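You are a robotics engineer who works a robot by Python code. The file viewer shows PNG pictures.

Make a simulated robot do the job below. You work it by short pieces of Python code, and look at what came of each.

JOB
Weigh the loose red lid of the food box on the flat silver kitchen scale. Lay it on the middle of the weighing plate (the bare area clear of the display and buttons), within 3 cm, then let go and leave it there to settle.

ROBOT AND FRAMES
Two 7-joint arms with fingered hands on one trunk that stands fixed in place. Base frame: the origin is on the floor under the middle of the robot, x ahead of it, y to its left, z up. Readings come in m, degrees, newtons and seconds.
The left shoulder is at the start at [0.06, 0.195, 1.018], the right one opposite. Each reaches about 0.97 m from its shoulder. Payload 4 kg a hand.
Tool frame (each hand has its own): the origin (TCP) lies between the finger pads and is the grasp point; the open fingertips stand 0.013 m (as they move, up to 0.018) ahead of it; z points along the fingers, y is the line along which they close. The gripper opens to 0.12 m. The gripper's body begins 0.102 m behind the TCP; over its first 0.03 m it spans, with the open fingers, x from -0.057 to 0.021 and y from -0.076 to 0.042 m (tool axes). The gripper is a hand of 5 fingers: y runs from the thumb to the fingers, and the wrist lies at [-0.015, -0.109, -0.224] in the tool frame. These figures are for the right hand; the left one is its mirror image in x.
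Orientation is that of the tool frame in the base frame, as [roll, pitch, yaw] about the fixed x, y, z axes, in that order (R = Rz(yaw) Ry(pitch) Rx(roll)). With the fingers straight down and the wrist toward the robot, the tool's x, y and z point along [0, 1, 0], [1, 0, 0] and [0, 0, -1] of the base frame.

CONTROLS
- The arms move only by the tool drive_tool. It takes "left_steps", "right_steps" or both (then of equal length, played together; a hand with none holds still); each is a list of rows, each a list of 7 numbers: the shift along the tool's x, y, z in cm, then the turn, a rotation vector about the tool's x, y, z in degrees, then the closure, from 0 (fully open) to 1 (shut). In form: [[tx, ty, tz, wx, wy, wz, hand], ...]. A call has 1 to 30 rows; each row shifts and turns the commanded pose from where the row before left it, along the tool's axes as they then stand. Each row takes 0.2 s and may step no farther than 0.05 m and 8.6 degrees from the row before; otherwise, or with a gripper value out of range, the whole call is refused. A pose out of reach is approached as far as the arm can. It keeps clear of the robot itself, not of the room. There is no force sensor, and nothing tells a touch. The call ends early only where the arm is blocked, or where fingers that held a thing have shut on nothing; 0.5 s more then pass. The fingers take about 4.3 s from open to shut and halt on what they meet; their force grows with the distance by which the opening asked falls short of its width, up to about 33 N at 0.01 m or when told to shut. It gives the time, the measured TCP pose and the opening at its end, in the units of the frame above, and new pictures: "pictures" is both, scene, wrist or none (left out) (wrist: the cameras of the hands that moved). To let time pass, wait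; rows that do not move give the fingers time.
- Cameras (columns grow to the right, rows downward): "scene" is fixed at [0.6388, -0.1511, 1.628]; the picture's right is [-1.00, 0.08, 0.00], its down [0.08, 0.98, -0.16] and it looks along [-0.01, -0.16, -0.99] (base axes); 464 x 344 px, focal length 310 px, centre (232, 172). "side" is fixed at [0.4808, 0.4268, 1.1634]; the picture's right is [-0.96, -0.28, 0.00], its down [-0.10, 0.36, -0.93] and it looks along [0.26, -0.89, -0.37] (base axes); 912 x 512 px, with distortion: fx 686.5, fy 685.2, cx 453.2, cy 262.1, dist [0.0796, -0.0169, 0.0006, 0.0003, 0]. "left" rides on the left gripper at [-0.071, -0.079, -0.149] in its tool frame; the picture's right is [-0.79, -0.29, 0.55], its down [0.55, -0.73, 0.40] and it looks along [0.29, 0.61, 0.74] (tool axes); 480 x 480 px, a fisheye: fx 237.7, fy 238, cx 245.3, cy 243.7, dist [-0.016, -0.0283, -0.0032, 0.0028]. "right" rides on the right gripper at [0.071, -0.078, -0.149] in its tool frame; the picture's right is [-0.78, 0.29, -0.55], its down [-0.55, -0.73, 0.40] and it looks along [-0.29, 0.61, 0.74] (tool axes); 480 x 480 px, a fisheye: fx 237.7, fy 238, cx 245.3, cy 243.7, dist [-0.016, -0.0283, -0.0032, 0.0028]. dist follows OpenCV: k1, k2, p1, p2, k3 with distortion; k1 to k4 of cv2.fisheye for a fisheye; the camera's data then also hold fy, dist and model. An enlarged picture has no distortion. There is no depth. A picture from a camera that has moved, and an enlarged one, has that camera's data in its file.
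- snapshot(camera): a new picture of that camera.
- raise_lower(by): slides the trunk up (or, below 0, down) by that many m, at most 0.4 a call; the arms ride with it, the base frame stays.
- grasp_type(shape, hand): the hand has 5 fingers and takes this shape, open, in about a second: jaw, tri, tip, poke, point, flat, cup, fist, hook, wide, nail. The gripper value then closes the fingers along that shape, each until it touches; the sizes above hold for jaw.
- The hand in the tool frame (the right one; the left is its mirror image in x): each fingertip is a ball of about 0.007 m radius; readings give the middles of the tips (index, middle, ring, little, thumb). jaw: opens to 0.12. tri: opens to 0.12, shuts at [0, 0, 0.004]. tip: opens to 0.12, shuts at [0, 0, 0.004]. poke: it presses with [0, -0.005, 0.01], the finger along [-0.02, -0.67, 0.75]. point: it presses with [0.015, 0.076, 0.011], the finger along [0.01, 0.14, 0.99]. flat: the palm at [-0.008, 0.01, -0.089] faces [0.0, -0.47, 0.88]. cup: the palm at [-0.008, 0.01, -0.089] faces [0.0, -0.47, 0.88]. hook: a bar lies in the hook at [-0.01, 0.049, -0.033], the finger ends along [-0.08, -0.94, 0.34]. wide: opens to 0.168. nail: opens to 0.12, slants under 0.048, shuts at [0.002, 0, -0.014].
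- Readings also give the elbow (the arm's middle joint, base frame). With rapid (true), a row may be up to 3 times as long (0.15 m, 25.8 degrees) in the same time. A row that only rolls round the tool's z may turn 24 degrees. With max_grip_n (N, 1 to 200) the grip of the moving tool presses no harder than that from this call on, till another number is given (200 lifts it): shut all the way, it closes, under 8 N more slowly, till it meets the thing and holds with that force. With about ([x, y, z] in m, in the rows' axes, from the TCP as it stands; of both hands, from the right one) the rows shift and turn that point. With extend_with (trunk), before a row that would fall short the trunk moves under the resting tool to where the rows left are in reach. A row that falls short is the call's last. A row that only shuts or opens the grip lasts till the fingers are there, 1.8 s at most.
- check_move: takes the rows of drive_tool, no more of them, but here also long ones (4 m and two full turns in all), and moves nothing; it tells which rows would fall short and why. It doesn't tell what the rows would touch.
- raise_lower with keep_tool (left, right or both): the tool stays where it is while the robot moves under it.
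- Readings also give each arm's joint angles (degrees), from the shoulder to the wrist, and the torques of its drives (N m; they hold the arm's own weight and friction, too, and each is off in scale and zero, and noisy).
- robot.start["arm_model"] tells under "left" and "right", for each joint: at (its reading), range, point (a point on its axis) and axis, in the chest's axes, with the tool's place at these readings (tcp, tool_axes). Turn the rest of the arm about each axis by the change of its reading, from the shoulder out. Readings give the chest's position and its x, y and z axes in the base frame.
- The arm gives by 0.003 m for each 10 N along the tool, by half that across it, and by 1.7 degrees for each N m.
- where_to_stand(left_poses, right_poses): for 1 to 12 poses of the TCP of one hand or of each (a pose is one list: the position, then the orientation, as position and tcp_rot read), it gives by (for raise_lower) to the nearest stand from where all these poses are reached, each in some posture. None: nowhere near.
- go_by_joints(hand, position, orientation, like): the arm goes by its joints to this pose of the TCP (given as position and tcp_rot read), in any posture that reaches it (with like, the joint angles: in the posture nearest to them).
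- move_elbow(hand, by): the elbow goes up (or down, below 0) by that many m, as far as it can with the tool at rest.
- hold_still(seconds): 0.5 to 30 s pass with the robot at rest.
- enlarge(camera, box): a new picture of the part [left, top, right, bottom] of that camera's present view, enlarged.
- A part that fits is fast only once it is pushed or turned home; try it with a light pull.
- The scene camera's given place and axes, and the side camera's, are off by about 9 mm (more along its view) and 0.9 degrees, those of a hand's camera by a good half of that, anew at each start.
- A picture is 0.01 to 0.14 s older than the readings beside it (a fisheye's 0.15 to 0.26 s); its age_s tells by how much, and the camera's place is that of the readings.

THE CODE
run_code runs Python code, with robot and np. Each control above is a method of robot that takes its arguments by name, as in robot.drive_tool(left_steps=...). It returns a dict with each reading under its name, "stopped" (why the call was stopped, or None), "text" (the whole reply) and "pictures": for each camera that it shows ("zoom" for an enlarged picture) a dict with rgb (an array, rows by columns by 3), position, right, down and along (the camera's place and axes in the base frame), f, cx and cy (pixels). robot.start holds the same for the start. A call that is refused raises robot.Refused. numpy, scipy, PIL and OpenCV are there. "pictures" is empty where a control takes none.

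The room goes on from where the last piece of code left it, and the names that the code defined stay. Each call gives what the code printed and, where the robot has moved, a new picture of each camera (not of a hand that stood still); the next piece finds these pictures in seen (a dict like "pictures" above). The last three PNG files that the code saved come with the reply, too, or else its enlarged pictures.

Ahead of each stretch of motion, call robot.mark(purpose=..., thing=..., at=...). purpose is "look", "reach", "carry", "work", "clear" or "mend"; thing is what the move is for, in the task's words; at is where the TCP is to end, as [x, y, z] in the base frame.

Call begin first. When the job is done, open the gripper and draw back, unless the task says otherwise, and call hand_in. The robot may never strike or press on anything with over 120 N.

Request:
begin()

```text
The code runs in /workdir/runs/start0.
time_s: 0.0
left_position: [0.6307, 0.0204, 0.9668]
left_tcp_rot: [-179.8, -0.1, 90.0]
left_width: 0.1195
left_shape: jaw
left_fingertips: [[-0.0056, 0.0676, 0.0053], [0.0116, 0.0667, 0.0052], [0.0283, 0.0679, -0.0005], [0.0429, 0.0693, -0.0186], [0.0003, -0.067, 0.0017]]
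left_joint angles: [-73.6, 56.0, -68.3, 93.4, 32.8, 32.1, 1.3]
left_joint torques: [-3.7, -15.86, -6.44, -7.5, -0.85, -0.82, 0.05]
left_elbow: [0.1782, -0.0044, 1.2867]
right_position: [0.5167, -0.4423, 0.9674]
right_tcp_rot: [-179.9, -0.1, 90.0]
right_width: 0.1198
right_shape: jaw
right_fingertips: [[0.0063, 0.0669, 0.0051], [-0.0107, 0.0668, 0.0052], [-0.0287, 0.0679, -0.0002], [-0.0426, 0.0684, -0.0182], [-0.0001, -0.0669, 0.0024]]
right_joint angles: [15.2, 1.0, -3.6, 112.4, -8.5, 25.6, -19.3]
right_joint torques: [-2.45, -11.24, 4.9, -9.46, -0.69, -0.68, -0.03]
right_elbow: [0.1024, -0.3315, 1.3438]
trunk travel left (down, up): [-0.44, 0.15]
chest position: [0.0013, -0.0022, 1.0177]
chest axes: [[1.0, 0.0, -0.0016], [0.0, 1.0, 0.0014], [0.0016, -0.0014, 1.0]]
at 0 s; pictures: scene, right, left, side
```

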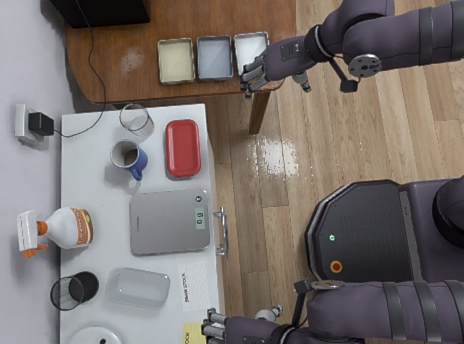

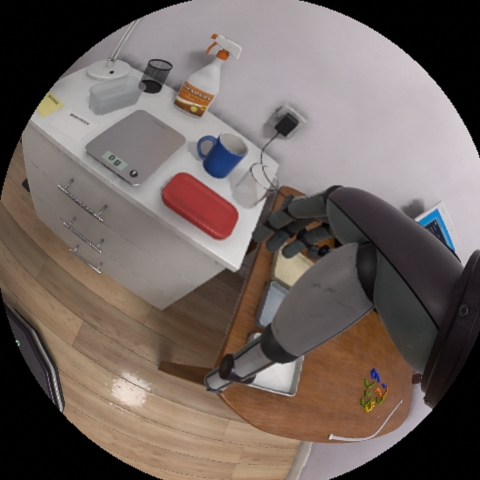

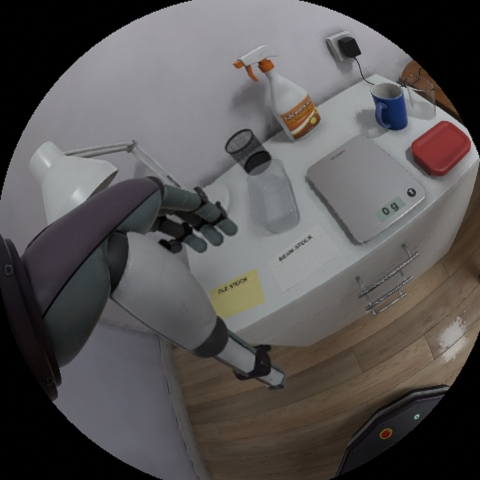

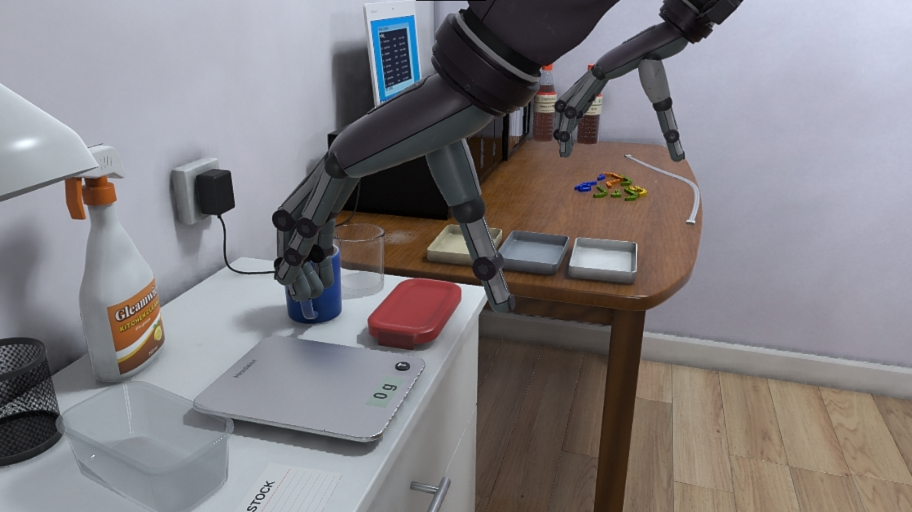

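```python
from PIL import Image
import cv2
print(robot.start.keys())
for k,p in robot.start['pictures'].items():
    print(k,{a:b for a,b in p.items() if a!='rgb'})
z1=robot.enlarge(camera='scene',box=[110,100,250,270])['pictures']['zoom']
z2=robot.enlarge(camera='side',box=[340,255,500,375])['pictures']['zoom']
z3=robot.enlarge(camera='right',box=[140,150,270,260])['pictures']['zoom']
for z in (z1,z2,z3): print({a:b for a,b in z.items() if a!='rgb'}, z['rgb'].shape)
print(robot.start['arm_model'])
```

```text
dict_keys(['stopped', 'text', 'time_s', 'left_position', 'left_tcp_rot', 'left_width', 'left_shape', 'left_fingertips', 'left_joint angles', 'left_joint torques', 'left_elbow', 'right_position', 'right_tcp_rot', 'right_width', 'right_shape', 'right_fingertips', 'right_joint angles', 'right_joint torques', 'right_elbow', 'trunk travel left (down, up)', 'chest position', 'chest axes', 'pictures', 'arm_model'])
scene {'position': array([ 0.6388, -0.1511,  1.628 ]), 'right': array([-0.9967,  0.0816,  0.    ]), 'down': array([ 0.0805,  0.9832, -0.164 ]), 'along': array([-0.0134, -0.1634, -0.9865]), 'f': 310.2, 'cx': 232.0, 'cy': 172.0, 'age_s': 0.127}
right {'position': array([ 0.4379, -0.372 ,  1.1185]), 'right': array([ 0.2895, -0.7858,  0.5467]), 'down': array([-0.7356, -0.548 , -0.3982]), 'along': array([ 0.6125, -0.2868, -0.7366]), 'f': 237.7, 'cx': 245.3, 'cy': 243.7, 'fy': 238.0, 'dist': array([-0.016 , -0.0283, -0.0032,  0.0028]), 'model': 'fisheye', 'age_s': 0.172}
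left {'position': array([ 0.552 , -0.0512,  1.1153]), 'right': array([-0.2906, -0.7848, -0.5474]), 'down': array([-0.7355,  0.5491, -0.3968]), 'along': array([ 0.612 ,  0.2873, -0.7368]), 'f': 237.7, 'cx': 245.3, 'cy': 243.7, 'fy': 238.0, 'dist': array([-0.016 , -0.0283, -0.0032,  0.0028]), 'model': 'fisheye', 'age_s': 0.217}
side {'position': array([0.4808, 0.4268, 1.1634]), 'right': array([-0.9593, -0.2825,  0.    ]), 'down': array([-0.105 ,  0.3567, -0.9283]), 'along': array([ 0.2622, -0.8905, -0.3719]), 'f': 686.5, 'cx': 453.2, 'cy': 262.1, 'fy': 685.2, 'dist': array([ 0.0796, -0.0169,  0.0006,  0.0003,  0.    ]), 'model': 'radial', 'age_s': 0.118}
{'position': array([ 0.6388, -0.1511,  1.628 ]), 'right': array([-0.9967,  0.0816,  0.    ]), 'down': array([ 0.0805,  0.9832, -0.164 ]), 'along': array([-0.0134, -0.1634, -0.9865]), 'f': 627.8, 'cx': 337.2, 'cy': 145.7, 'age_s': 0.127} (344, 464, 3)
{'position': array([0.4808, 0.4268, 1.1634]), 'right': array([-0.9593, -0.2825,  0.    ]), 'down': array([-0.105 ,  0.3567, -0.9283]), 'along': array([ 0.2622, -0.8905, -0.3719]), 'f': 2940.8, 'cx': 597.7, 'cy': 30.5, 'age_s': 0.118} (514, 912, 3)
{'position': array([ 0.4379, -0.372 ,  1.1185]), 'right': array([ 0.2895, -0.7858,  0.5467]), 'down': array([-0.7356, -0.548 , -0.3982]), 'along': array([ 0.6125, -0.2868, -0.7366]), 'f': 773.8, 'cx': 394.1, 'cy': 386.6, 'age_s': 0.172} (480, 480, 3)
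{'left': {'at': [-73.61, 56.04, -68.27, 93.38, 32.78, 32.07, 1.33], 'range': [[-129.0, 129.0], [-84.0, 118.0], [-147.0, 147.0], [2.0, 147.0], [-164.0, 164.0], [-115.0, 115.0], [-172.0, 172.0]], 'point': [[0.0586, 0.1388, -0.1559], [0.0584, 0.196, 0.0001], [0.083, 0.1374, 0.0845], [0.1762, -0.0012, 0.2699], [0.2929, -0.0237, 0.259], [0.5189, 0.0381, 0.1744], [0.5611, 0.038, 0.1185]], 'axis': [[-0.0015, 0.3442, 0.9389], [0.9595, 0.2649, -0.0956], [-0.2328, 0.5549, -0.7987], [0.2079, 0.8307, 0.5165], [-0.9347, 0.0131, 0.3553], [0.0187, 0.9997, 0.0124], [-0.6036, 0.0014, 0.7973]], 'slides': [False, False, False, False, False, False, False], 'tcp': [0.628, 0.0227, -0.0491], 'tool_axes': [[0.0001, 1.0, -0.0016], [1.0, -0.0001, 0.0022], [0.0022, -0.0017, -1.0]]}, 'right': {'at': [15.23, 1.01, -3.63, 112.39, -8.48, 25.56, -19.33], 'range': [[-129.0, 129.0], [-84.0, 118.0], [-147.0, 147.0], [2.0, 147.0], [-164.0, 164.0], [-115.0, 115.0], [-172.0, 172.0]], 'point': [[0.0586, -0.1365, -0.1556], [0.0584, -0.1933, 0.0006], [0.06, -0.2298, 0.0998], [0.0995, -0.3264, 0.3264], [0.212, -0.3589, 0.3037], [0.4039, -0.4547, 0.177], [0.4462, -0.4548, 0.1212]], 'axis': [[0.0015, 0.3416, -0.9398], [0.2623, 0.9068, 0.33], [0.0155, -0.3459, 0.9381], [0.3228, 0.8897, 0.3227], [0.8691, -0.1436, -0.4734], [0.264, 0.9439, 0.1983], [0.6035, -0.0013, -0.7974]], 'slides': [False, False, False, False, False, False, False], 'tcp': [0.513, -0.4401, -0.0465], 'tool_axes': [[0.0, 1.0, -0.0016], [1.0, 0.0, 0.0021], [0.0021, -0.0016, -1.0]]}}
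at 0 s; pictures: 002_zoom.png, 003_zoom.png, 004_zoom.png
```

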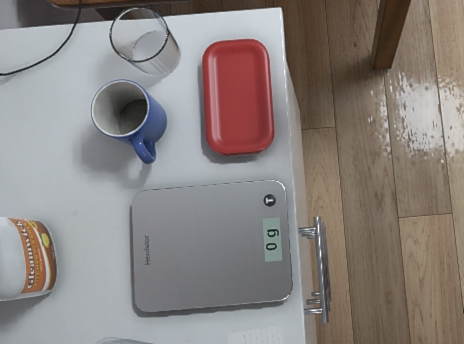

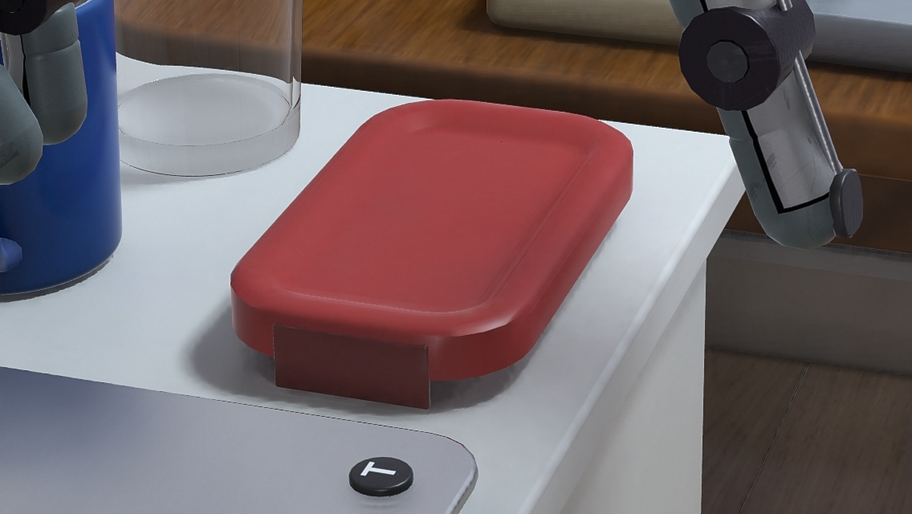

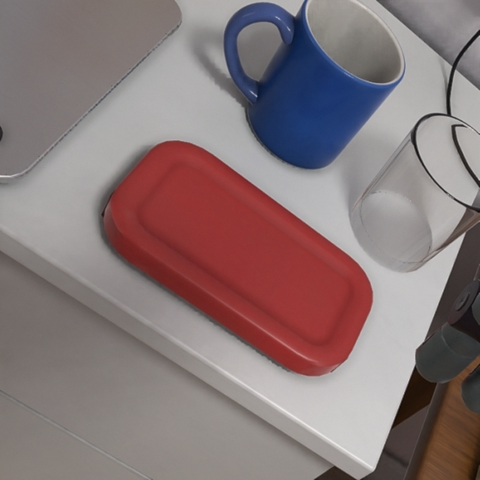

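```python
def enl(cam,box): return robot.enlarge(camera=cam,box=box)['pictures']['zoom']
def save(z,name,s=1):
    im=Image.fromarray(z['rgb'].astype(np.uint8))
    if s!=1: im=im.resize((int(im.width*s),int(im.height*s)),Image.LANCZOS)
    im.save(name)
z4=enl('scene',[145,100,235,185]); save(z4,'a.png',2)
z5=enl('left',[395,105,480,190]); save(z5,'b.png',2)
z6=enl('right',[150,165,255,275]); save(z6,'c.png',2)
for z in (z4,z5,z6): print({a:b for a,b in z.items() if a!='rgb'}, z['rgb'].shape)
```

```text
{'position': array([ 0.6388, -0.1511,  1.628 ]), 'right': array([-0.9967,  0.0816,  0.    ]), 'down': array([ 0.0805,  0.9832, -0.164 ]), 'along': array([-0.0134, -0.1634, -0.9865]), 'f': 1255.6, 'cx': 402.0, 'cy': 291.4, 'age_s': 0.127} (344, 464, 3)
{'position': array([ 0.552 , -0.0512,  1.1153]), 'right': array([-0.2906, -0.7848, -0.5474]), 'down': array([-0.7355,  0.5491, -0.3968]), 'along': array([ 0.612 ,  0.2873, -0.7368]), 'f': 256.3, 'cx': -69.8, 'cy': 549.4, 'age_s': 0.217} (480, 480, 3)
{'position': array([ 0.4379, -0.372 ,  1.1185]), 'right': array([ 0.2895, -0.7858,  0.5467]), 'down': array([-0.7356, -0.548 , -0.3982]), 'along': array([ 0.6125, -0.2868, -0.7366]), 'f': 945.1, 'cx': 430.0, 'cy': 346.9, 'age_s': 0.172} (480, 480, 3)
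at 0 s; pictures: a.png, b.png, c.png
```

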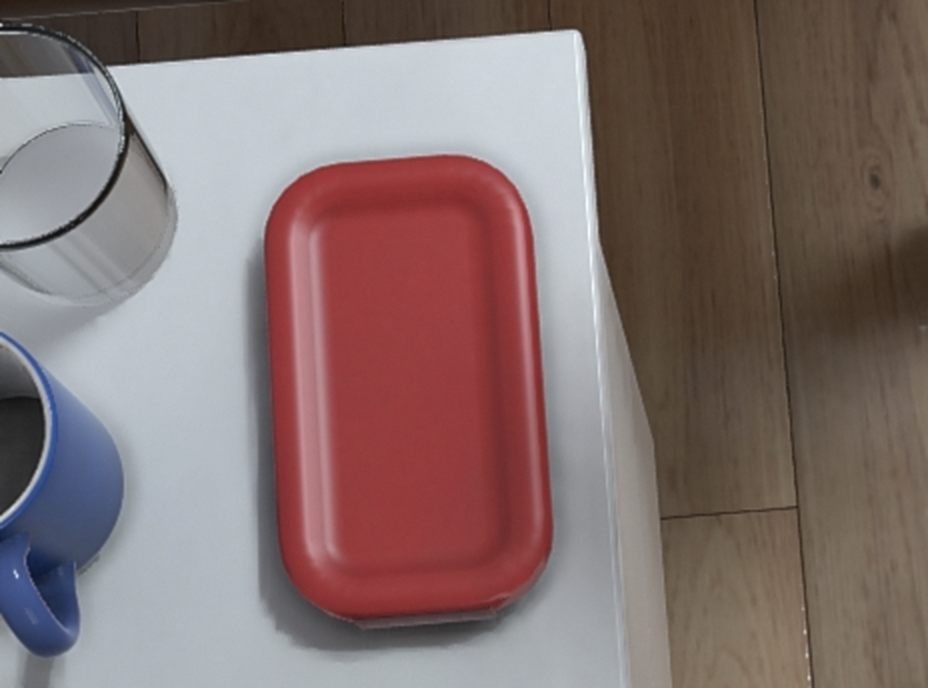

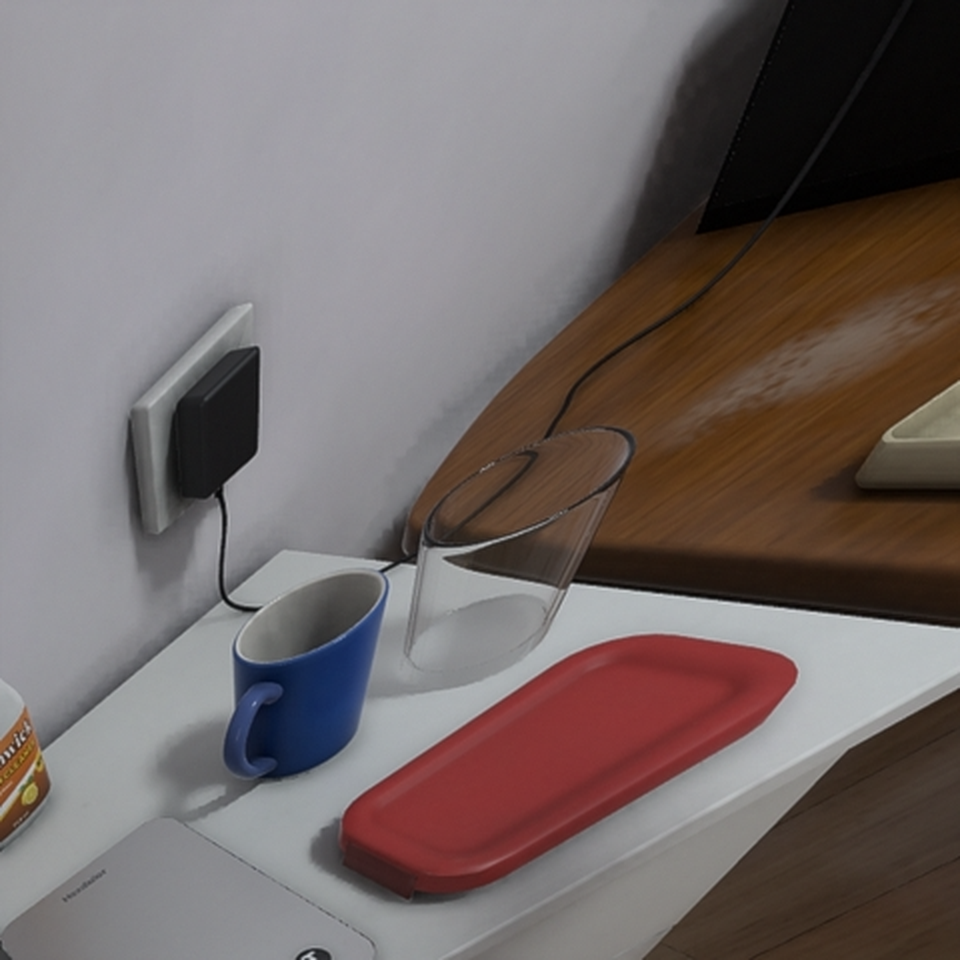

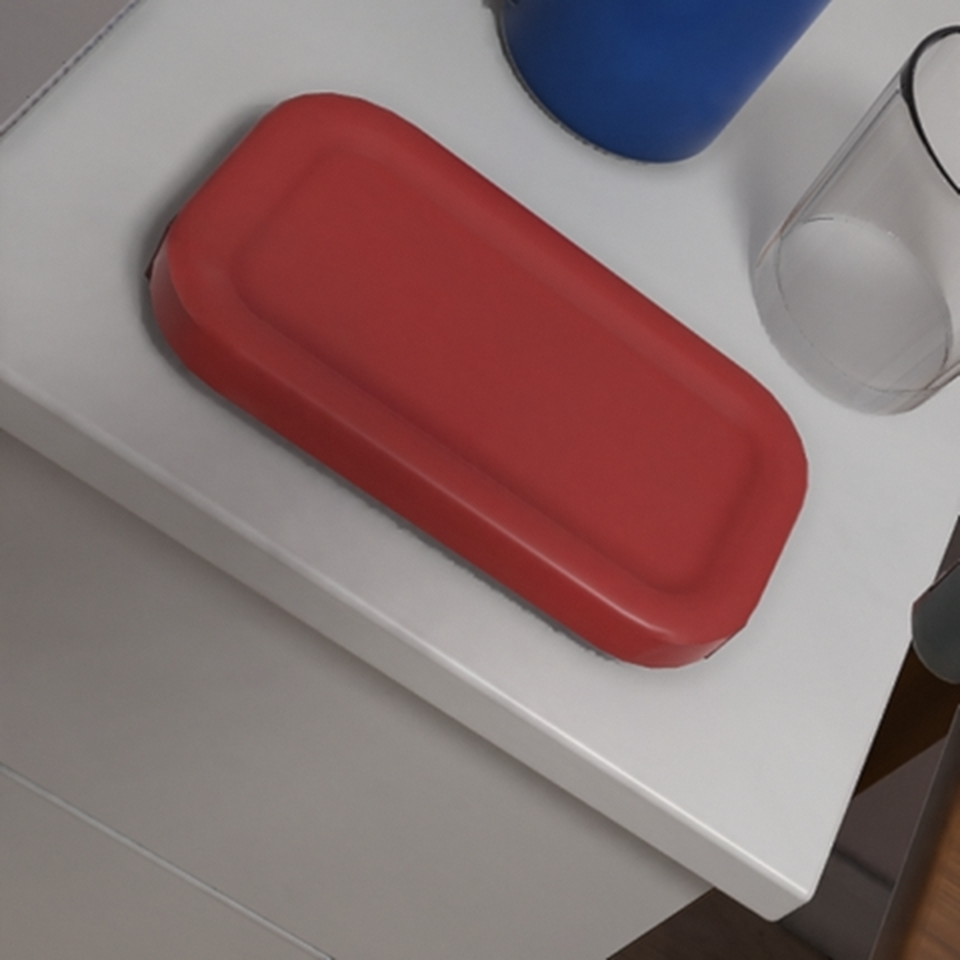

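```python
z7=enl('scene',[120,180,220,262]); save(z7,'a.png',2)
z8=enl('side',[185,320,435,455]); save(z8,'b.png',1)
z9=enl('left',[300,130,430,250]); save(z9,'c.png',2)
for z in (z7,z8,z9): print({a:b for a,b in z.items() if a!='rgb'}, z['rgb'].shape)
```

```text
{'position': array([ 0.6388, -0.1511,  1.628 ]), 'right': array([-0.9967,  0.0816,  0.    ]), 'down': array([ 0.0805,  0.9832, -0.164 ]), 'along': array([-0.0134, -0.1634, -0.9865]), 'f': 1301.5, 'cx': 492.1, 'cy': -33.6, 'age_s': 0.127} (344, 464, 3)
{'position': array([0.4808, 0.4268, 1.1634]), 'right': array([-0.9593, -0.2825,  0.    ]), 'down': array([-0.105 ,  0.3567, -0.9283]), 'along': array([ 0.2622, -0.8905, -0.3719]), 'f': 2535.3, 'cx': 978.8, 'cy': -203.4, 'age_s': 0.118} (514, 912, 3)
{'position': array([ 0.552 , -0.0512,  1.1153]), 'right': array([-0.2906, -0.7848, -0.5474]), 'down': array([-0.7355,  0.5491, -0.3968]), 'along': array([ 0.612 ,  0.2873, -0.7368]), 'f': 504.3, 'cx': -118.5, 'cy': 415.0, 'age_s': 0.217} (480, 480, 3)
at 0 s; pictures: a.png, b.png, c.png
```

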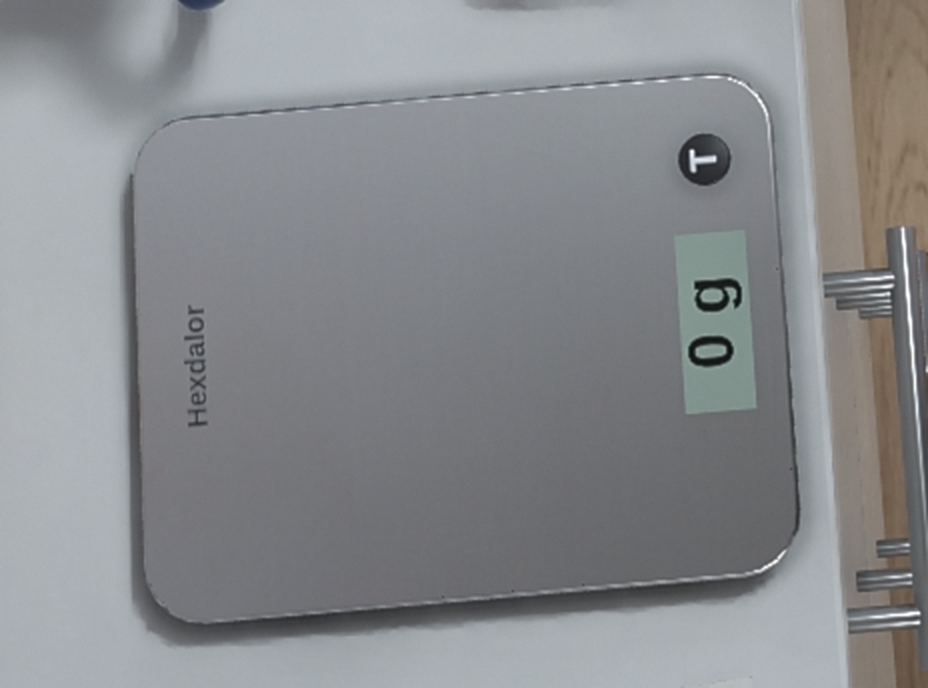

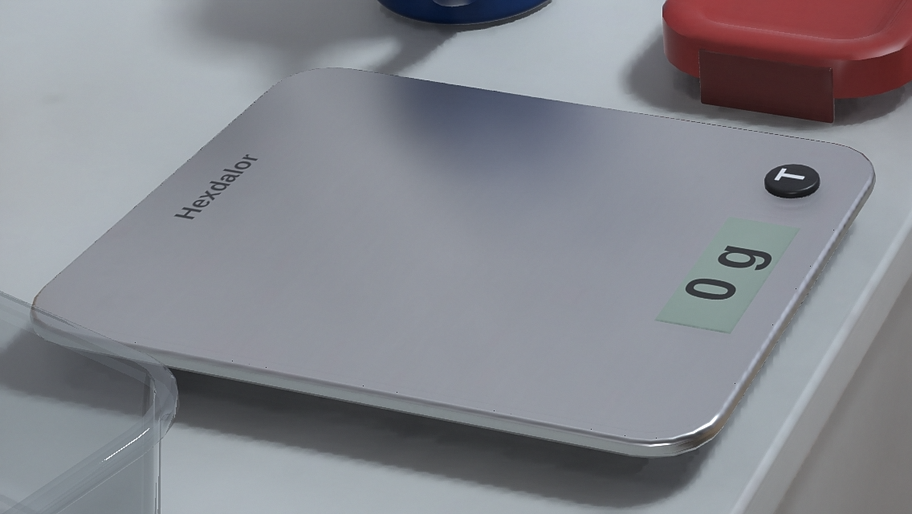

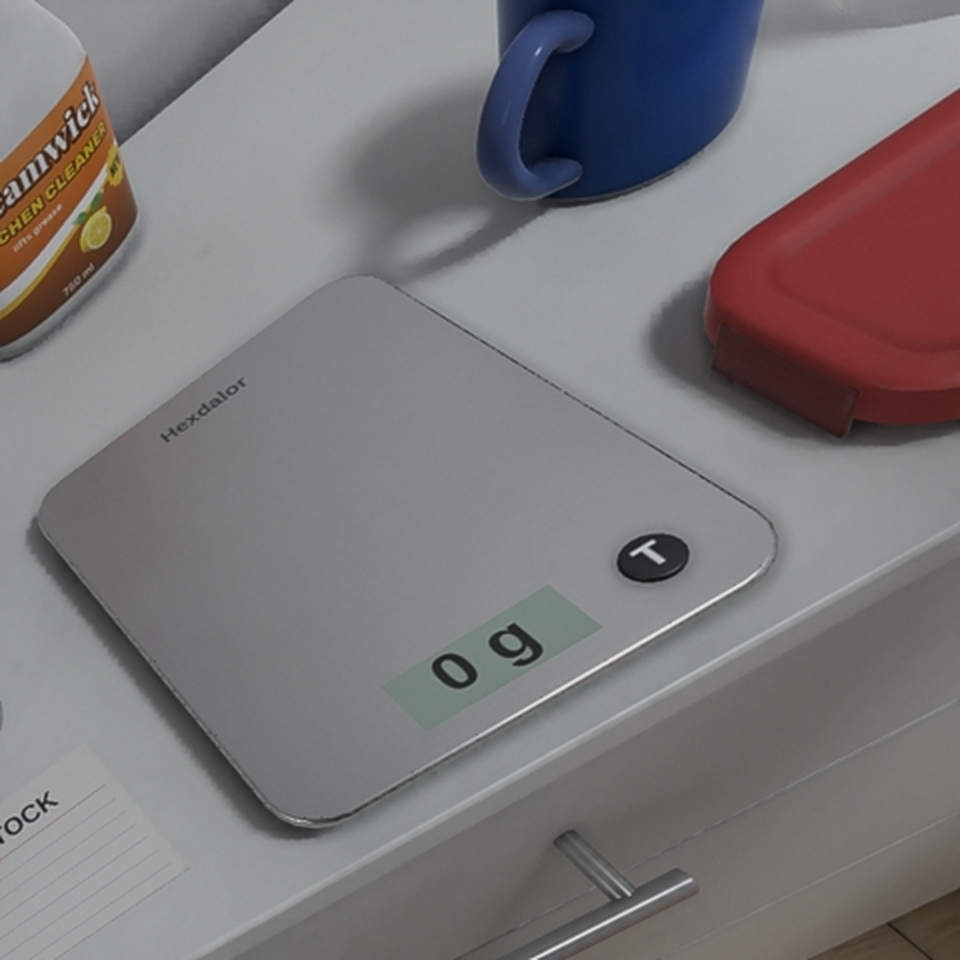

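```python
z10=enl('right',[80,100,190,195]); save(z10,'d.png',2)
```

```text
at 0 s; pictures: d.png
```

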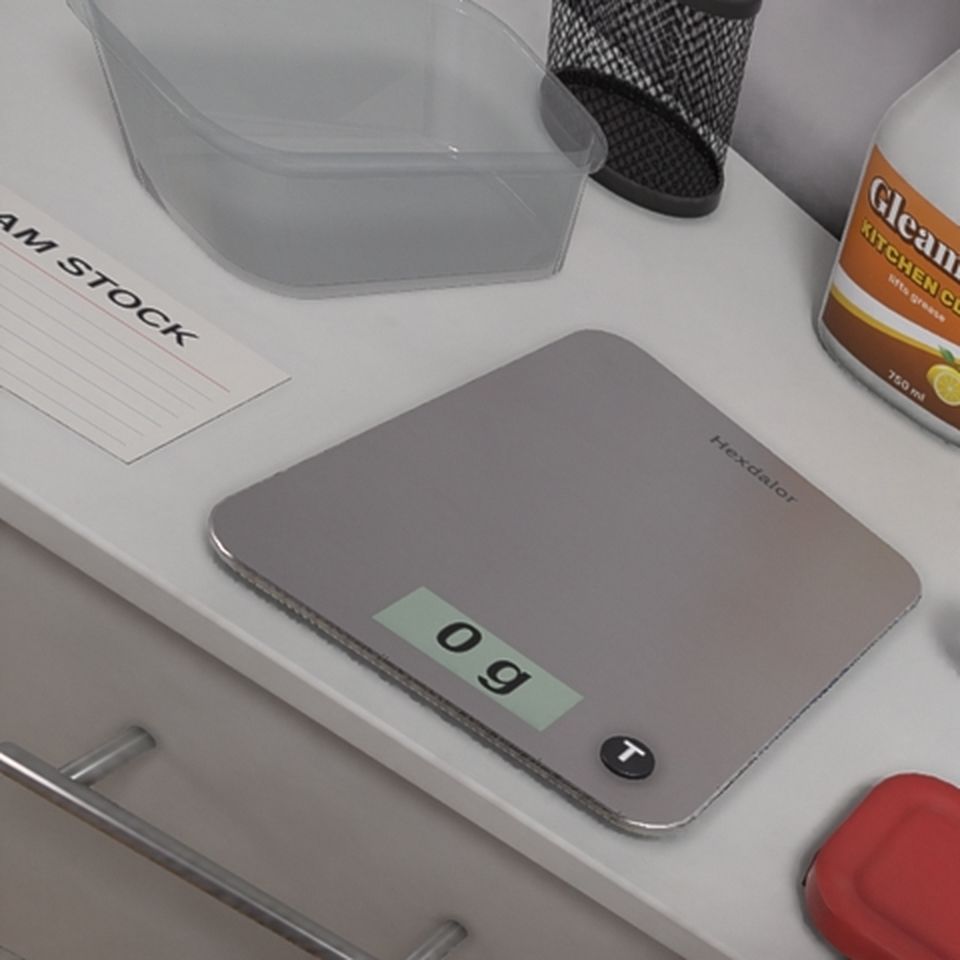

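```python
from scipy.spatial.transform import Rotation as Rot
from scipy.optimize import least_squares
def camR(z): return np.array([z['right'],z['down'],z['along']]).T
def ray(z,u,v,s=1,d=None):
    r=camR(z)@np.array([(u/s-z['cx'])/z['f'],(v/s-z['cy'])/z['f'],1]); o=np.array(z['position'])
    if d is not None: r=Rot.from_rotvec(d[3:]).apply(r); o=o+d[:3]
    return o,r/np.linalg.norm(r)
def tri(rs):
    A=sum(np.eye(3)-np.outer(r,r) for o,r in rs); b=sum((np.eye(3)-np.outer(r,r))@o for o,r in rs)
    p=np.linalg.solve(A,b); return p,[round(np.linalg.norm(np.cross(p-o,r))*1000,1) for o,r in rs]
obs={
'disp_far_right':[('scene',z7,674,236,2),('side',z8,729,217,1),('left',z9,551,586,2),('right',z10,584,698,2)],
'disp_near_right':[('scene',z7,745,230,2),('side',z8,800,228,1),('left',z9,602,626,2),('right',z10,544,731,2)],
'disp_near_left':[('scene',z7,757,408,2),('side',z8,731,333,1),('left',z9,425,731,2),('right',z10,373,616,2)],
'disp_far_left':[('scene',z7,685,414,2),('side',z8,655,320,1),('left',z9,383,684,2),('right',z10,420,586,2)],
'T':[('scene',z7,704,159,2),('side',z8,792,176,1),('left',z9,652,553,2),('right',z10,629,754,2)],
'H':[('scene',z7,206,426,2),('side',z8,192,220,1),('left',z9,168,443,2),('right',z10,709,444,2)],
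'r':[('scene',z7,191,305,2),('side',z8,247,153,1),('left',z9,243,376,2),('right',z10,798,499,2)],
'flap_near_bot':[('side',z2,430,408,1),('left',z9,846,437,2),('scene',z4,496,617,2),('right',z6,146,275,2)],
'flap_far_bot':[('side',z2,276,386,1),('left',z9,712,368,2),('scene',z4,361,629,2)],
'flap_near_top':[('side',z2,428,346,1),('left',z9,855,393,2)],
'flap_far_top':[('side',z2,273,325,1),('left',z9,719,323,2)],
'corner':[('scene',z4,580,32,2),('right',z6,810,893,2)],
'card1':[('left',z9,189,868,2),('right',z10,128,462,2),('scene',z7,751,677,2)],
'card2':[('left',z9,86,742,2),('right',z10,291,378,2)],
}
P0={}
for k,v in obs.items():
    p,e=tri([ray(z,u,w,s) for c,z,u,w,s in v]); P0[k]=p; print(k,p.round(4),e)
cams=['scene','side','left','right']; sig={'scene':(0.006,0.55),'side':(0.006,0.55),'left':(0.0035,0.35),'right':(0.0035,0.35)}
def res(x):
    D={c:x[6*i:6*i+6] for i,c in enumerate(cams)}; P=x[24:].reshape(-1,3); out=[]
    for c in cams: out+=list(D[c][:3]/sig[c][0])+list(D[c][3:]/np.radians(sig[c][1]))
    for p,(k,v) in zip(P,obs.items()):
        for c,z,u,w,s in v:
            o,r=ray(z,u,w,s,D[c]); out+=list(np.cross(p-o,r)/0.0006)
    return np.array(out)
sol=least_squares(res,np.r_[np.zeros(24),np.array(list(P0.values())).ravel()])
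D={c:sol.x[6*i:6*i+6] for i,c in enumerate(cams)}
for c in cams: print(c,(D[c][:3]*1000).round(1),np.degrees(D[c][3:]).round(2))
for k,v in obs.items():
    p,e=tri([ray(z,u,w,s,D[c]) for c,z,u,w,s in v]); print(k,p.round(4),e)
```

```text
disp_far_right [ 0.7455 -0.2098  0.7441] [np.float64(9.2), np.float64(4.9), np.float64(1.8), np.float64(7.2)]
disp_near_right [ 0.7223 -0.2099  0.7443] [np.float64(9.8), np.float64(4.6), np.float64(2.6), np.float64(7.5)]
disp_near_left [ 0.7221 -0.1499  0.7443] [np.float64(9.3), np.float64(4.2), np.float64(2.8), np.float64(7.2)]
disp_far_left [ 0.7456 -0.1501  0.7444] [np.float64(9.0), np.float64(4.3), np.float64(3.2), np.float64(6.7)]
T [ 0.7339 -0.2346  0.747 ] [np.float64(9.4), np.float64(4.6), np.float64(2.8), np.float64(7.3)]
H [ 0.9055 -0.16    0.7444] [np.float64(9.7), np.float64(4.6), np.float64(3.6), np.float64(8.3)]
r [ 0.9095 -0.1999  0.7465] [np.float64(9.9), np.float64(4.6), np.float64(3.6), np.float64(8.1)]
flap_near_bot [ 0.7442 -0.3046  0.7279] [np.float64(4.9), np.float64(2.0), np.float64(9.3), np.float64(7.3)]
flap_far_bot [ 0.7898 -0.2955  0.7374] [np.float64(4.3), np.float64(3.2), np.float64(3.5)]
flap_near_top [ 0.7471 -0.3031  0.7513] [np.float64(1.2), np.float64(1.2)]
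flap_far_top [ 0.7976 -0.3049  0.7499] [np.float64(1.0), np.float64(1.0)]
corner [ 0.6935 -0.5227  0.7316] [np.float64(6.7), np.float64(6.7)]
card1 [ 0.7321 -0.0599  0.7215] [np.float64(4.4), np.float64(5.9), np.float64(8.6)]
card2 [ 0.8163 -0.0562  0.7149] [np.float64(1.5), np.float64(1.5)]
scene [ 2.3 -3.4  3.1] [-0.3  -0.27 -0.21]
side [-0.9 -0.2 -0.3] [ 0.05  0.13 -0.16]
left [-0.1 -1.9 -2.7] [-0.1   0.13  0.14]
right [-0.4  3.2  1.8] [ 0.22 -0.16  0.08]
disp_far_right [ 0.7462 -0.2113  0.7444] [np.float64(0.3), np.float64(0.4), np.float64(0.7), np.float64(0.1)]
disp_near_right [ 0.7229 -0.2114  0.7447] [np.float64(0.6), np.float64(0.0), np.float64(0.4), np.float64(0.6)]
disp_near_left [ 0.7225 -0.1515  0.745 ] [np.float64(0.2), np.float64(0.2), np.float64(0.4), np.float64(0.2)]
disp_far_left [ 0.7461 -0.1517  0.745 ] [np.float64(0.4), np.float64(0.2), np.float64(0.8), np.float64(0.9)]
T [ 0.7345 -0.2361  0.7473] [np.float64(0.3), np.float64(0.1), np.float64(0.5), np.float64(0.2)]
H [ 0.9065 -0.1618  0.7445] [np.float64(0.6), np.float64(0.4), np.float64(0.1), np.float64(0.6)]
r [ 0.9106 -0.2018  0.7464] [np.float64(0.6), np.float64(0.4), np.float64(0.2), np.float64(0.5)]
flap_near_bot [ 0.7452 -0.3063  0.7276] [np.float64(0.0), np.float64(0.5), np.float64(0.4), np.float64(0.1)]
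flap_far_bot [ 0.7947 -0.306   0.7275] [np.float64(0.0), np.float64(0.1), np.float64(0.1)]
flap_near_top [ 0.7446 -0.304   0.7499] [np.float64(0.1), np.float64(0.1)]
flap_far_top [ 0.7947 -0.3053  0.7489] [np.float64(0.1), np.float64(0.1)]
corner [ 0.6991 -0.5269  0.729 ] [np.float64(0.1), np.float64(0.1)]
card1 [ 0.7321 -0.0628  0.7271] [np.float64(0.3), np.float64(0.2), np.float64(0.3)]
card2 [ 0.8062 -0.0584  0.728 ] [np.float64(0.0), np.float64(0.0)]
at 0 s; pictures: none, as the robot has not moved
```

```python
def onz(c,z,u,v,s,h):
    o,r=ray(z,u,v,s,D.get(c)); return o+r*(h-o[2])/r[2]
def proj(c,z,P,s=1):
    d=D.get(c,np.zeros(6)); R=Rot.from_rotvec(d[3:]).as_matrix()@camR(z); o=z['position']+d[:3]
    q=(np.atleast_2d(P)-o)@R
    return np.c_[q[:,0]/q[:,2]*z['f']+z['cx'],q[:,1]/q[:,2]*z['f']+z['cy']]*s
print('lid')
for u,v in [(264,245),(280,545),(534,235),(552,520),(350,160),(440,154),(365,620),(490,610)]: print(onz('scene',z4,u,v,2,0.749).round(4))
print('scale')
for u,v in [(134,180),(145,560),(200,117),(700,74),(773,140),(799,510),(210,623),(740,577)]: print(onz('scene',z7,u,v,2,0.745).round(4))
# mug / glass
print('mug rim',tri([ray(z1,120,107,1,D['scene']),ray(z5,311,617,2,D['left'])]))
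print('glass rim',tri([ray(z1,139,35,1,D['scene']),ray(z5,529,487,2,D['left'])]))
def redmask(z):
    a=z['rgb'].astype(int); m=((a[...,0]>1.6*a[...,1])&(a[...,0]>1.5*a[...,2])&(a[...,0]>60)&(a[...,1]<1.3*a[...,2])).astype(np.uint8)
    n,l,st,_=cv2.connectedComponentsWithStats(m); return (l==1+np.argmax(st[1:,4])).astype(np.uint8)
def rr(cx,cy,w,l,r,yaw,h):
    pts=[]
    for i,(sx,sy) in enumerate([(1,1),(-1,1),(-1,-1),(1,-1)]):
        for a in np.linspace(0,np.pi/2,8)+i*np.pi/2:
            pts.append([sx*(w/2-r)+r*np.cos(a),sy*(l/2-r)+r*np.sin(a),0])
    return Rot.from_euler('z',yaw,degrees=True).apply(pts)+[cx,cy,h]
for nm,(c,z,s) in zip('abc',[('side',z2,1),('right',z6,2),('scene',z4,2)]):
    im=cv2.resize(z['rgb'].astype(np.uint8),None,fx=s,fy=s,interpolation=cv2.INTER_CUBIC)
    for h,col in [(0.735,(0,255,0)),(0.749,(255,255,0))]:
        cv2.polylines(im,[proj(c,z,rr(0.770,-0.392,0.097,0.17,0.028,0,h),s).round().astype(np.int32)],True,col,1)
    Image.fromarray(im).save(nm+'.png')
```

```text
lid
[ 0.8186 -0.4471  0.749 ]
[ 0.8183 -0.3352  0.749 ]
[ 0.72   -0.4423  0.749 ]
[ 0.7207 -0.3359  0.749 ]
[ 0.7855 -0.4767  0.749 ]
[ 0.7524 -0.4761  0.749 ]
[ 0.7895 -0.3054  0.749 ]
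[ 0.745  -0.3052  0.749 ]
scale
[ 0.9284 -0.2459  0.745 ]
[ 0.9285 -0.1194  0.745 ]
[ 0.9052 -0.2655  0.745 ]
[ 0.7339 -0.2656  0.745 ]
[ 0.7106 -0.2409  0.745 ]
[ 0.7108 -0.1171  0.745 ]
[ 0.9077 -0.0973  0.745 ]
[ 0.7319 -0.0972  0.745 ]
mug rim (array([ 0.91589488, -0.37074009,  0.81929997]), [np.float64(0.8), np.float64(0.8)])
glass rim (array([ 0.88665835, -0.46909977,  0.81949852]), [np.float64(1.7), np.float64(1.7)])
at 0 s; pictures: a.png, b.png, c.png
```

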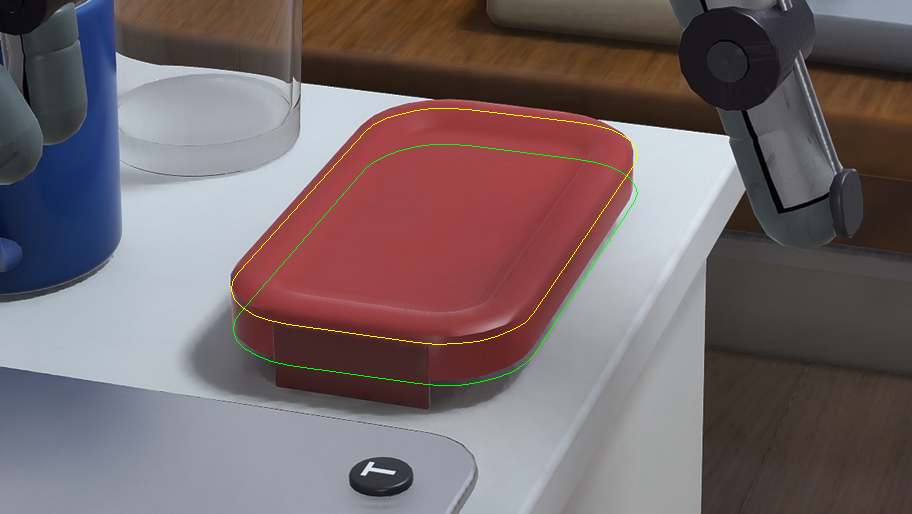

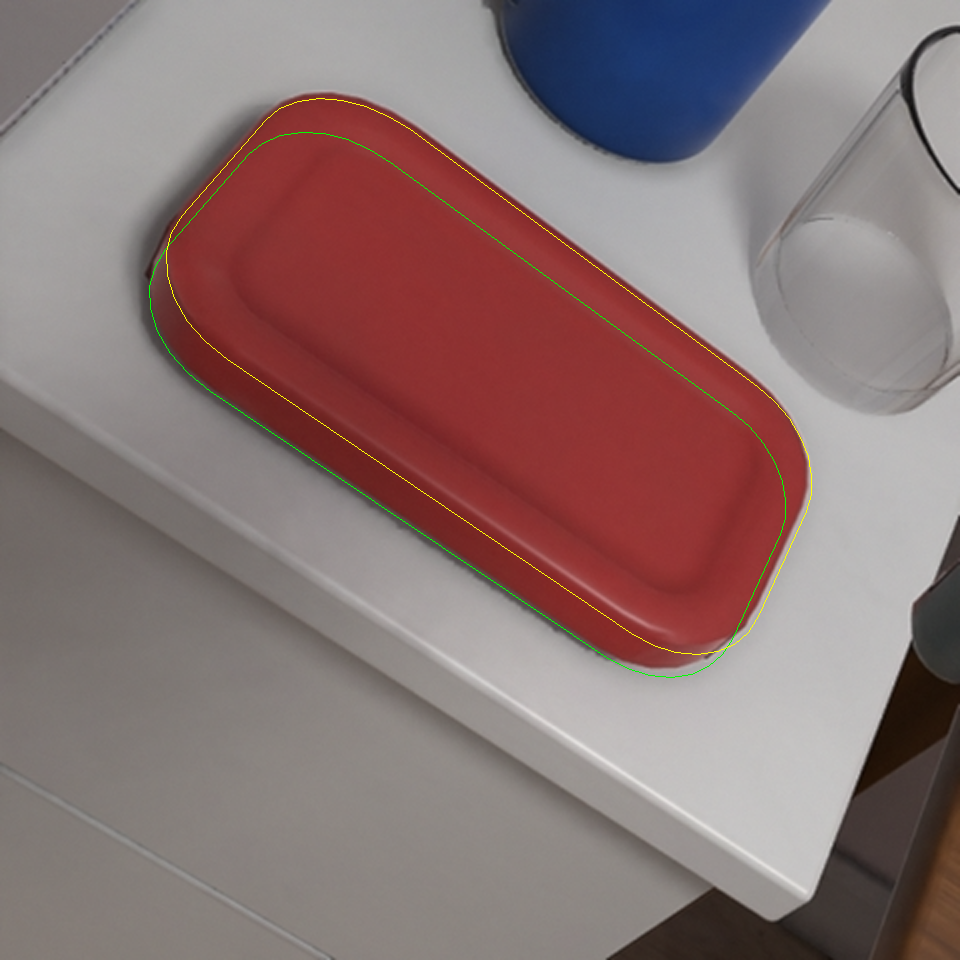

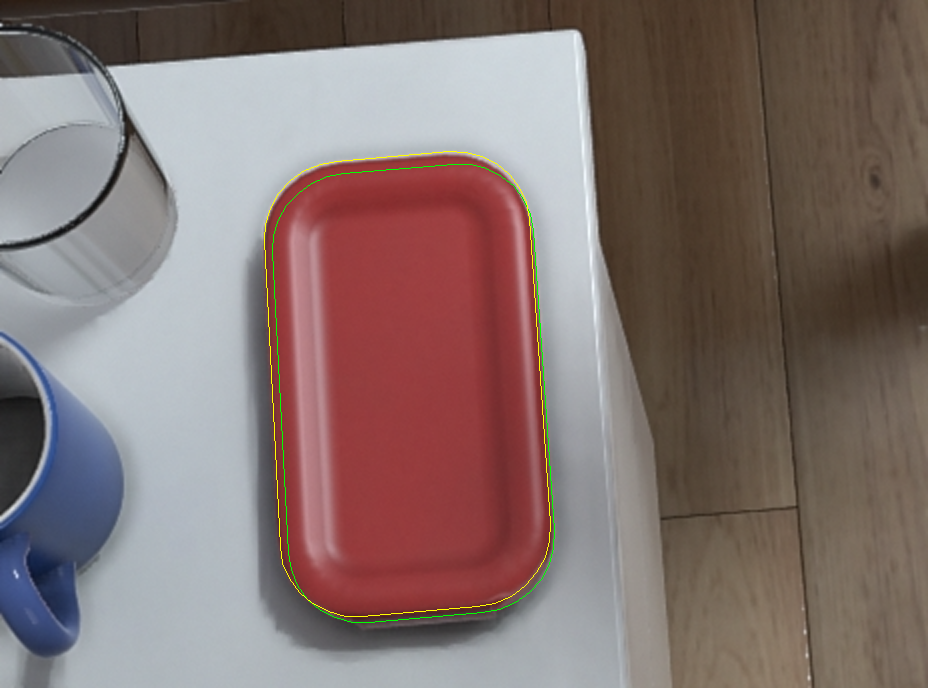

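```python
from scipy.spatial.transform import Slerp
from scipy.interpolate import CubicSpline
for u,v in [(110,35),(168,35),(139,7),(140,62)]: print('glass',onz('scene',z1,u,v,1,0.8195).round(4))
for u,v in [(91,107),(150,107),(120,80),(120,136)]: print('mug',onz('scene',z1,u,v,1,0.8195).round(4))
def RR(yaw): return Rot.from_euler('xyz',[180,0,90+yaw],degrees=True)
def rows_from(p,R,poses,g):
    out=[]; p=np.array(p,float)
    gs=g if hasattr(g,'__len__') else [g]*len(poses)
    for (q,S),gg in zip(poses,gs):
        out.append([*map(float,R.inv().apply(np.array(q)-p)*100),*map(float,(R.inv()*S).as_rotvec(degrees=True)),float(gg)]); p,R=np.array(q,float),S
    return out
p0=np.array(robot.start['right_position']); R0=Rot.from_euler('xyz',robot.start['right_tcp_rot'],degrees=True)
for yaw in (0,30,35,40,45,60,90,-30,-40,-45,-60,-90):
    poses=[([0.7695,-0.385,0.80],RR(0)),([0.7695,-0.385,0.746],RR(0)),([0.7695,-0.385,0.80],RR(0)),([0.78,-0.25,0.81],RR(yaw/3)),([0.836,-0.177,0.80],RR(yaw)),([0.836,-0.177,0.763],RR(yaw))]
    r=robot.check_move(right_steps=rows_from(p0,R0,poses,0)); print(yaw,r['text'])
```

```text
glass [ 0.9272 -0.4715  0.8195]
glass [ 0.8488 -0.4646  0.8195]
glass [ 0.8867 -0.5081  0.8195]
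glass [ 0.8879 -0.4299  0.8195]
mug [ 0.9548 -0.3734  0.8195]
mug [ 0.8766 -0.3667  0.8195]
mug [ 0.9154 -0.4072  0.8195]
mug [ 0.9174 -0.3309  0.8195]
0 every row is in reach
right fingertips at the last pose, as now bent (base frame): [[0.902, -0.171, 0.76], [0.902, -0.188, 0.76], [0.903, -0.205, 0.765], [0.904, -0.22, 0.783], [0.768, -0.177, 0.763]]
30 every row is in reach
right fingertips at the last pose, as now bent (base frame): [[0.89, -0.138, 0.76], [0.898, -0.153, 0.76], [0.908, -0.167, 0.765], [0.916, -0.179, 0.783], [0.777, -0.21, 0.763]]
35 every row is in reach
right fingertips at the last pose, as now bent (base frame): [[0.886, -0.133, 0.76], [0.896, -0.147, 0.76], [0.906, -0.161, 0.765], [0.916, -0.172, 0.783], [0.78, -0.215, 0.763]]
40 every row is in reach
right fingertips at the last pose, as now bent (base frame): [[0.882, -0.129, 0.76], [0.893, -0.142, 0.76], [0.905, -0.155, 0.765], [0.915, -0.165, 0.783], [0.783, -0.22, 0.763]]
45 every row is in reach
right fingertips at the last pose, as now bent (base frame): [[0.878, -0.125, 0.76], [0.89, -0.137, 0.76], [0.903, -0.148, 0.765], [0.914, -0.158, 0.783], [0.787, -0.224, 0.763]]
60 right hand would fall short: row 5, 6 (row 5: the arm is stretched; short by 0.016 m and 7.0 degrees; no clear posture reaches the last pose from here; it does with the tool turned by [8.0, -29.0, 0.0] degrees about the base axes; with extend_with the robot looks for a place from which the rows are in reach)
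right fingertips at the last pose, as now bent (base frame): [[0.863, -0.116, 0.76], [0.878, -0.124, 0.76], [0.893, -0.132, 0.765], [0.906, -0.138, 0.783], [0.801, -0.235, 0.763]]
90 right hand would fall short: row 5, 6 (row 5: the arm is stretched; short by 0.043 m and 28.0 degrees; no clear posture reaches the last pose from here; with extend_with the robot looks for a place from which the rows are in reach)
right fingertips at the last pose, as now bent (base frame): [[0.829, -0.11, 0.76], [0.846, -0.11, 0.76], [0.863, -0.109, 0.765], [0.878, -0.108, 0.783], [0.835, -0.244, 0.763]]
-30 every row is in reach
right fingertips at the last pose, as now bent (base frame): [[0.896, -0.205, 0.76], [0.887, -0.22, 0.76], [0.88, -0.235, 0.765], [0.873, -0.248, 0.783], [0.777, -0.143, 0.763]]
-40 every row is in reach
right fingertips at the last pose, as now bent (base frame): [[0.89, -0.215, 0.76], [0.879, -0.228, 0.76], [0.869, -0.242, 0.765], [0.86, -0.254, 0.783], [0.783, -0.134, 0.763]]
-45 every row is in reach
right fingertips at the last pose, as now bent (base frame): [[0.886, -0.22, 0.76], [0.874, -0.232, 0.76], [0.863, -0.245, 0.765], [0.853, -0.256, 0.783], [0.787, -0.129, 0.763]]
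-60 every row is in reach
right fingertips at the last pose, as now bent (base frame): [[0.873, -0.232, 0.76], [0.859, -0.24, 0.76], [0.845, -0.25, 0.765], [0.832, -0.258, 0.783], [0.801, -0.119, 0.763]]
-90 right hand would fall short: row 5, 6 (row 5: the arm is stretched; short by 0.025 m and 17.0 degrees; no clear posture reaches the last pose from here; it does with the tool turned by [0.0, -30.0, 0.0] degrees about the base axes; with extend_with the robot looks for a place from which the rows are in reach)
right fingertips at the last pose, as now bent (base frame): [[0.841, -0.244, 0.76], [0.824, -0.244, 0.76], [0.807, -0.245, 0.765], [0.792, -0.246, 0.783], [0.835, -0.11, 0.763]]
at 0 s; pictures: scene, side
```

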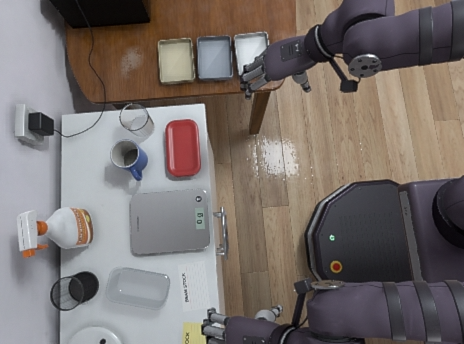

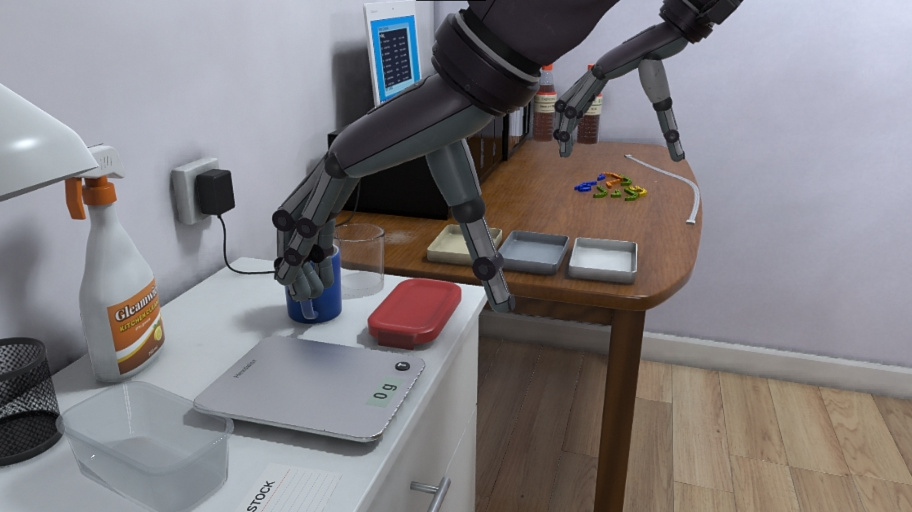

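```python
from math import comb
def bez(P,t):
    P=np.array(P,float); n=len(P)-1
    return sum(comb(n,i)*np.outer((1-t)**(n-i)*t**i,P[i]) for i in range(n+1))
def ease(n): 
    t=np.arange(1,n+1)/n; return t*t*(3-2*t)
def along(P,n):
    C=bez(P,np.linspace(0,1,400)); s=np.r_[0,np.cumsum(np.linalg.norm(np.diff(C[:,:3],axis=0),axis=1))]
    return np.array([np.interp(ease(n)*s[-1],s,C[:,k]) for k in range(C.shape[1])]).T
pre=np.array([0.7690,-0.385,0.785])
pts=along([p0,[0.66,-0.40,0.93],[0.765,-0.385,0.88],pre],12)
sl=Slerp([0,1],Rot.concatenate([R0,RR(0)]))
rows=rows_from(p0,R0,[(p,sl(e)) for p,e in zip(pts,ease(12))],0)
print(np.round(rows,2))
robot.mark(purpose='reach',thing='red lid',at=[0.7695,-0.385,0.746])
r=robot.drive_tool(right_steps=rows); print(r['text'])
cp,cR=pre.copy(),RR(0)
```

```text
[[ 0.18  0.62  0.16 -0.   -0.    0.    0.  ]
 [ 0.49  1.71  0.46 -0.01 -0.01  0.    0.  ]
 [ 0.71  2.58  0.75 -0.01 -0.01  0.    0.  ]
 [ 0.84  3.22  1.05 -0.01 -0.01  0.    0.  ]
 [ 0.88  3.61  1.37 -0.01 -0.01  0.    0.  ]
 [ 0.84  3.72  1.75 -0.01 -0.01  0.    0.  ]
 [ 0.72  3.51  2.17 -0.01 -0.01  0.    0.  ]
 [ 0.54  2.93  2.6  -0.01 -0.01  0.    0.  ]
 [ 0.33  2.    2.83 -0.01 -0.01  0.    0.  ]
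 [ 0.14  0.99  2.59 -0.01 -0.01  0.    0.  ]
 [ 0.04  0.31  1.81 -0.01 -0.01  0.    0.  ]
 [ 0.    0.05  0.66 -0.   -0.    0.    0.  ]]
time_s: 3.7
left_position: [0.6308, 0.0205, 0.9669]
left_tcp_rot: [-179.8, -0.1, 90.0]
left_width: 0.1195
left_shape: jaw
left_fingertips: [[-0.0056, 0.0676, 0.0053], [0.0116, 0.0667, 0.0052], [0.0283, 0.0679, -0.0005], [0.0429, 0.0693, -0.0186], [0.0003, -0.067, 0.0017]]
left_joint angles: [-73.8, 56.0, -68.4, 93.4, 32.7, 32.1, 1.4]
left_joint torques: [-3.5, -15.56, -6.31, -7.49, -0.78, -0.87, 0.03]
left_elbow: [0.1777, 0.0013, 1.2862]
right_position: [0.7679, -0.3836, 0.7869]
right_tcp_rot: [-179.9, -0.1, 90.0]
right_width: 0.1199
right_shape: jaw
right_fingertips: [[0.0063, 0.0669, 0.0051], [-0.0107, 0.0668, 0.0052], [-0.0287, 0.0679, -0.0002], [-0.0426, 0.0684, -0.0182], [-0.0001, -0.0669, 0.0024]]
right_joint angles: [10.5, 49.7, -3.2, 72.3, -19.2, 18.4, -2.3]
right_joint torques: [-7.31, -22.48, 3.74, -9.05, -0.79, -0.57, 0.05]
right_elbow: [0.351, -0.315, 1.1842]
right joints allow a turn about the tool's z of: [90.0, -50.0]
trunk travel left (down, up): [-0.44, 0.15]
chest position: [0.0029, -0.0012, 1.0184]
chest axes: [[1.0, 0.0, -0.0024], [0.0, 1.0, 0.0012], [0.0024, -0.0012, 1.0]]
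at 4 s; pictures: scene, right, side
```

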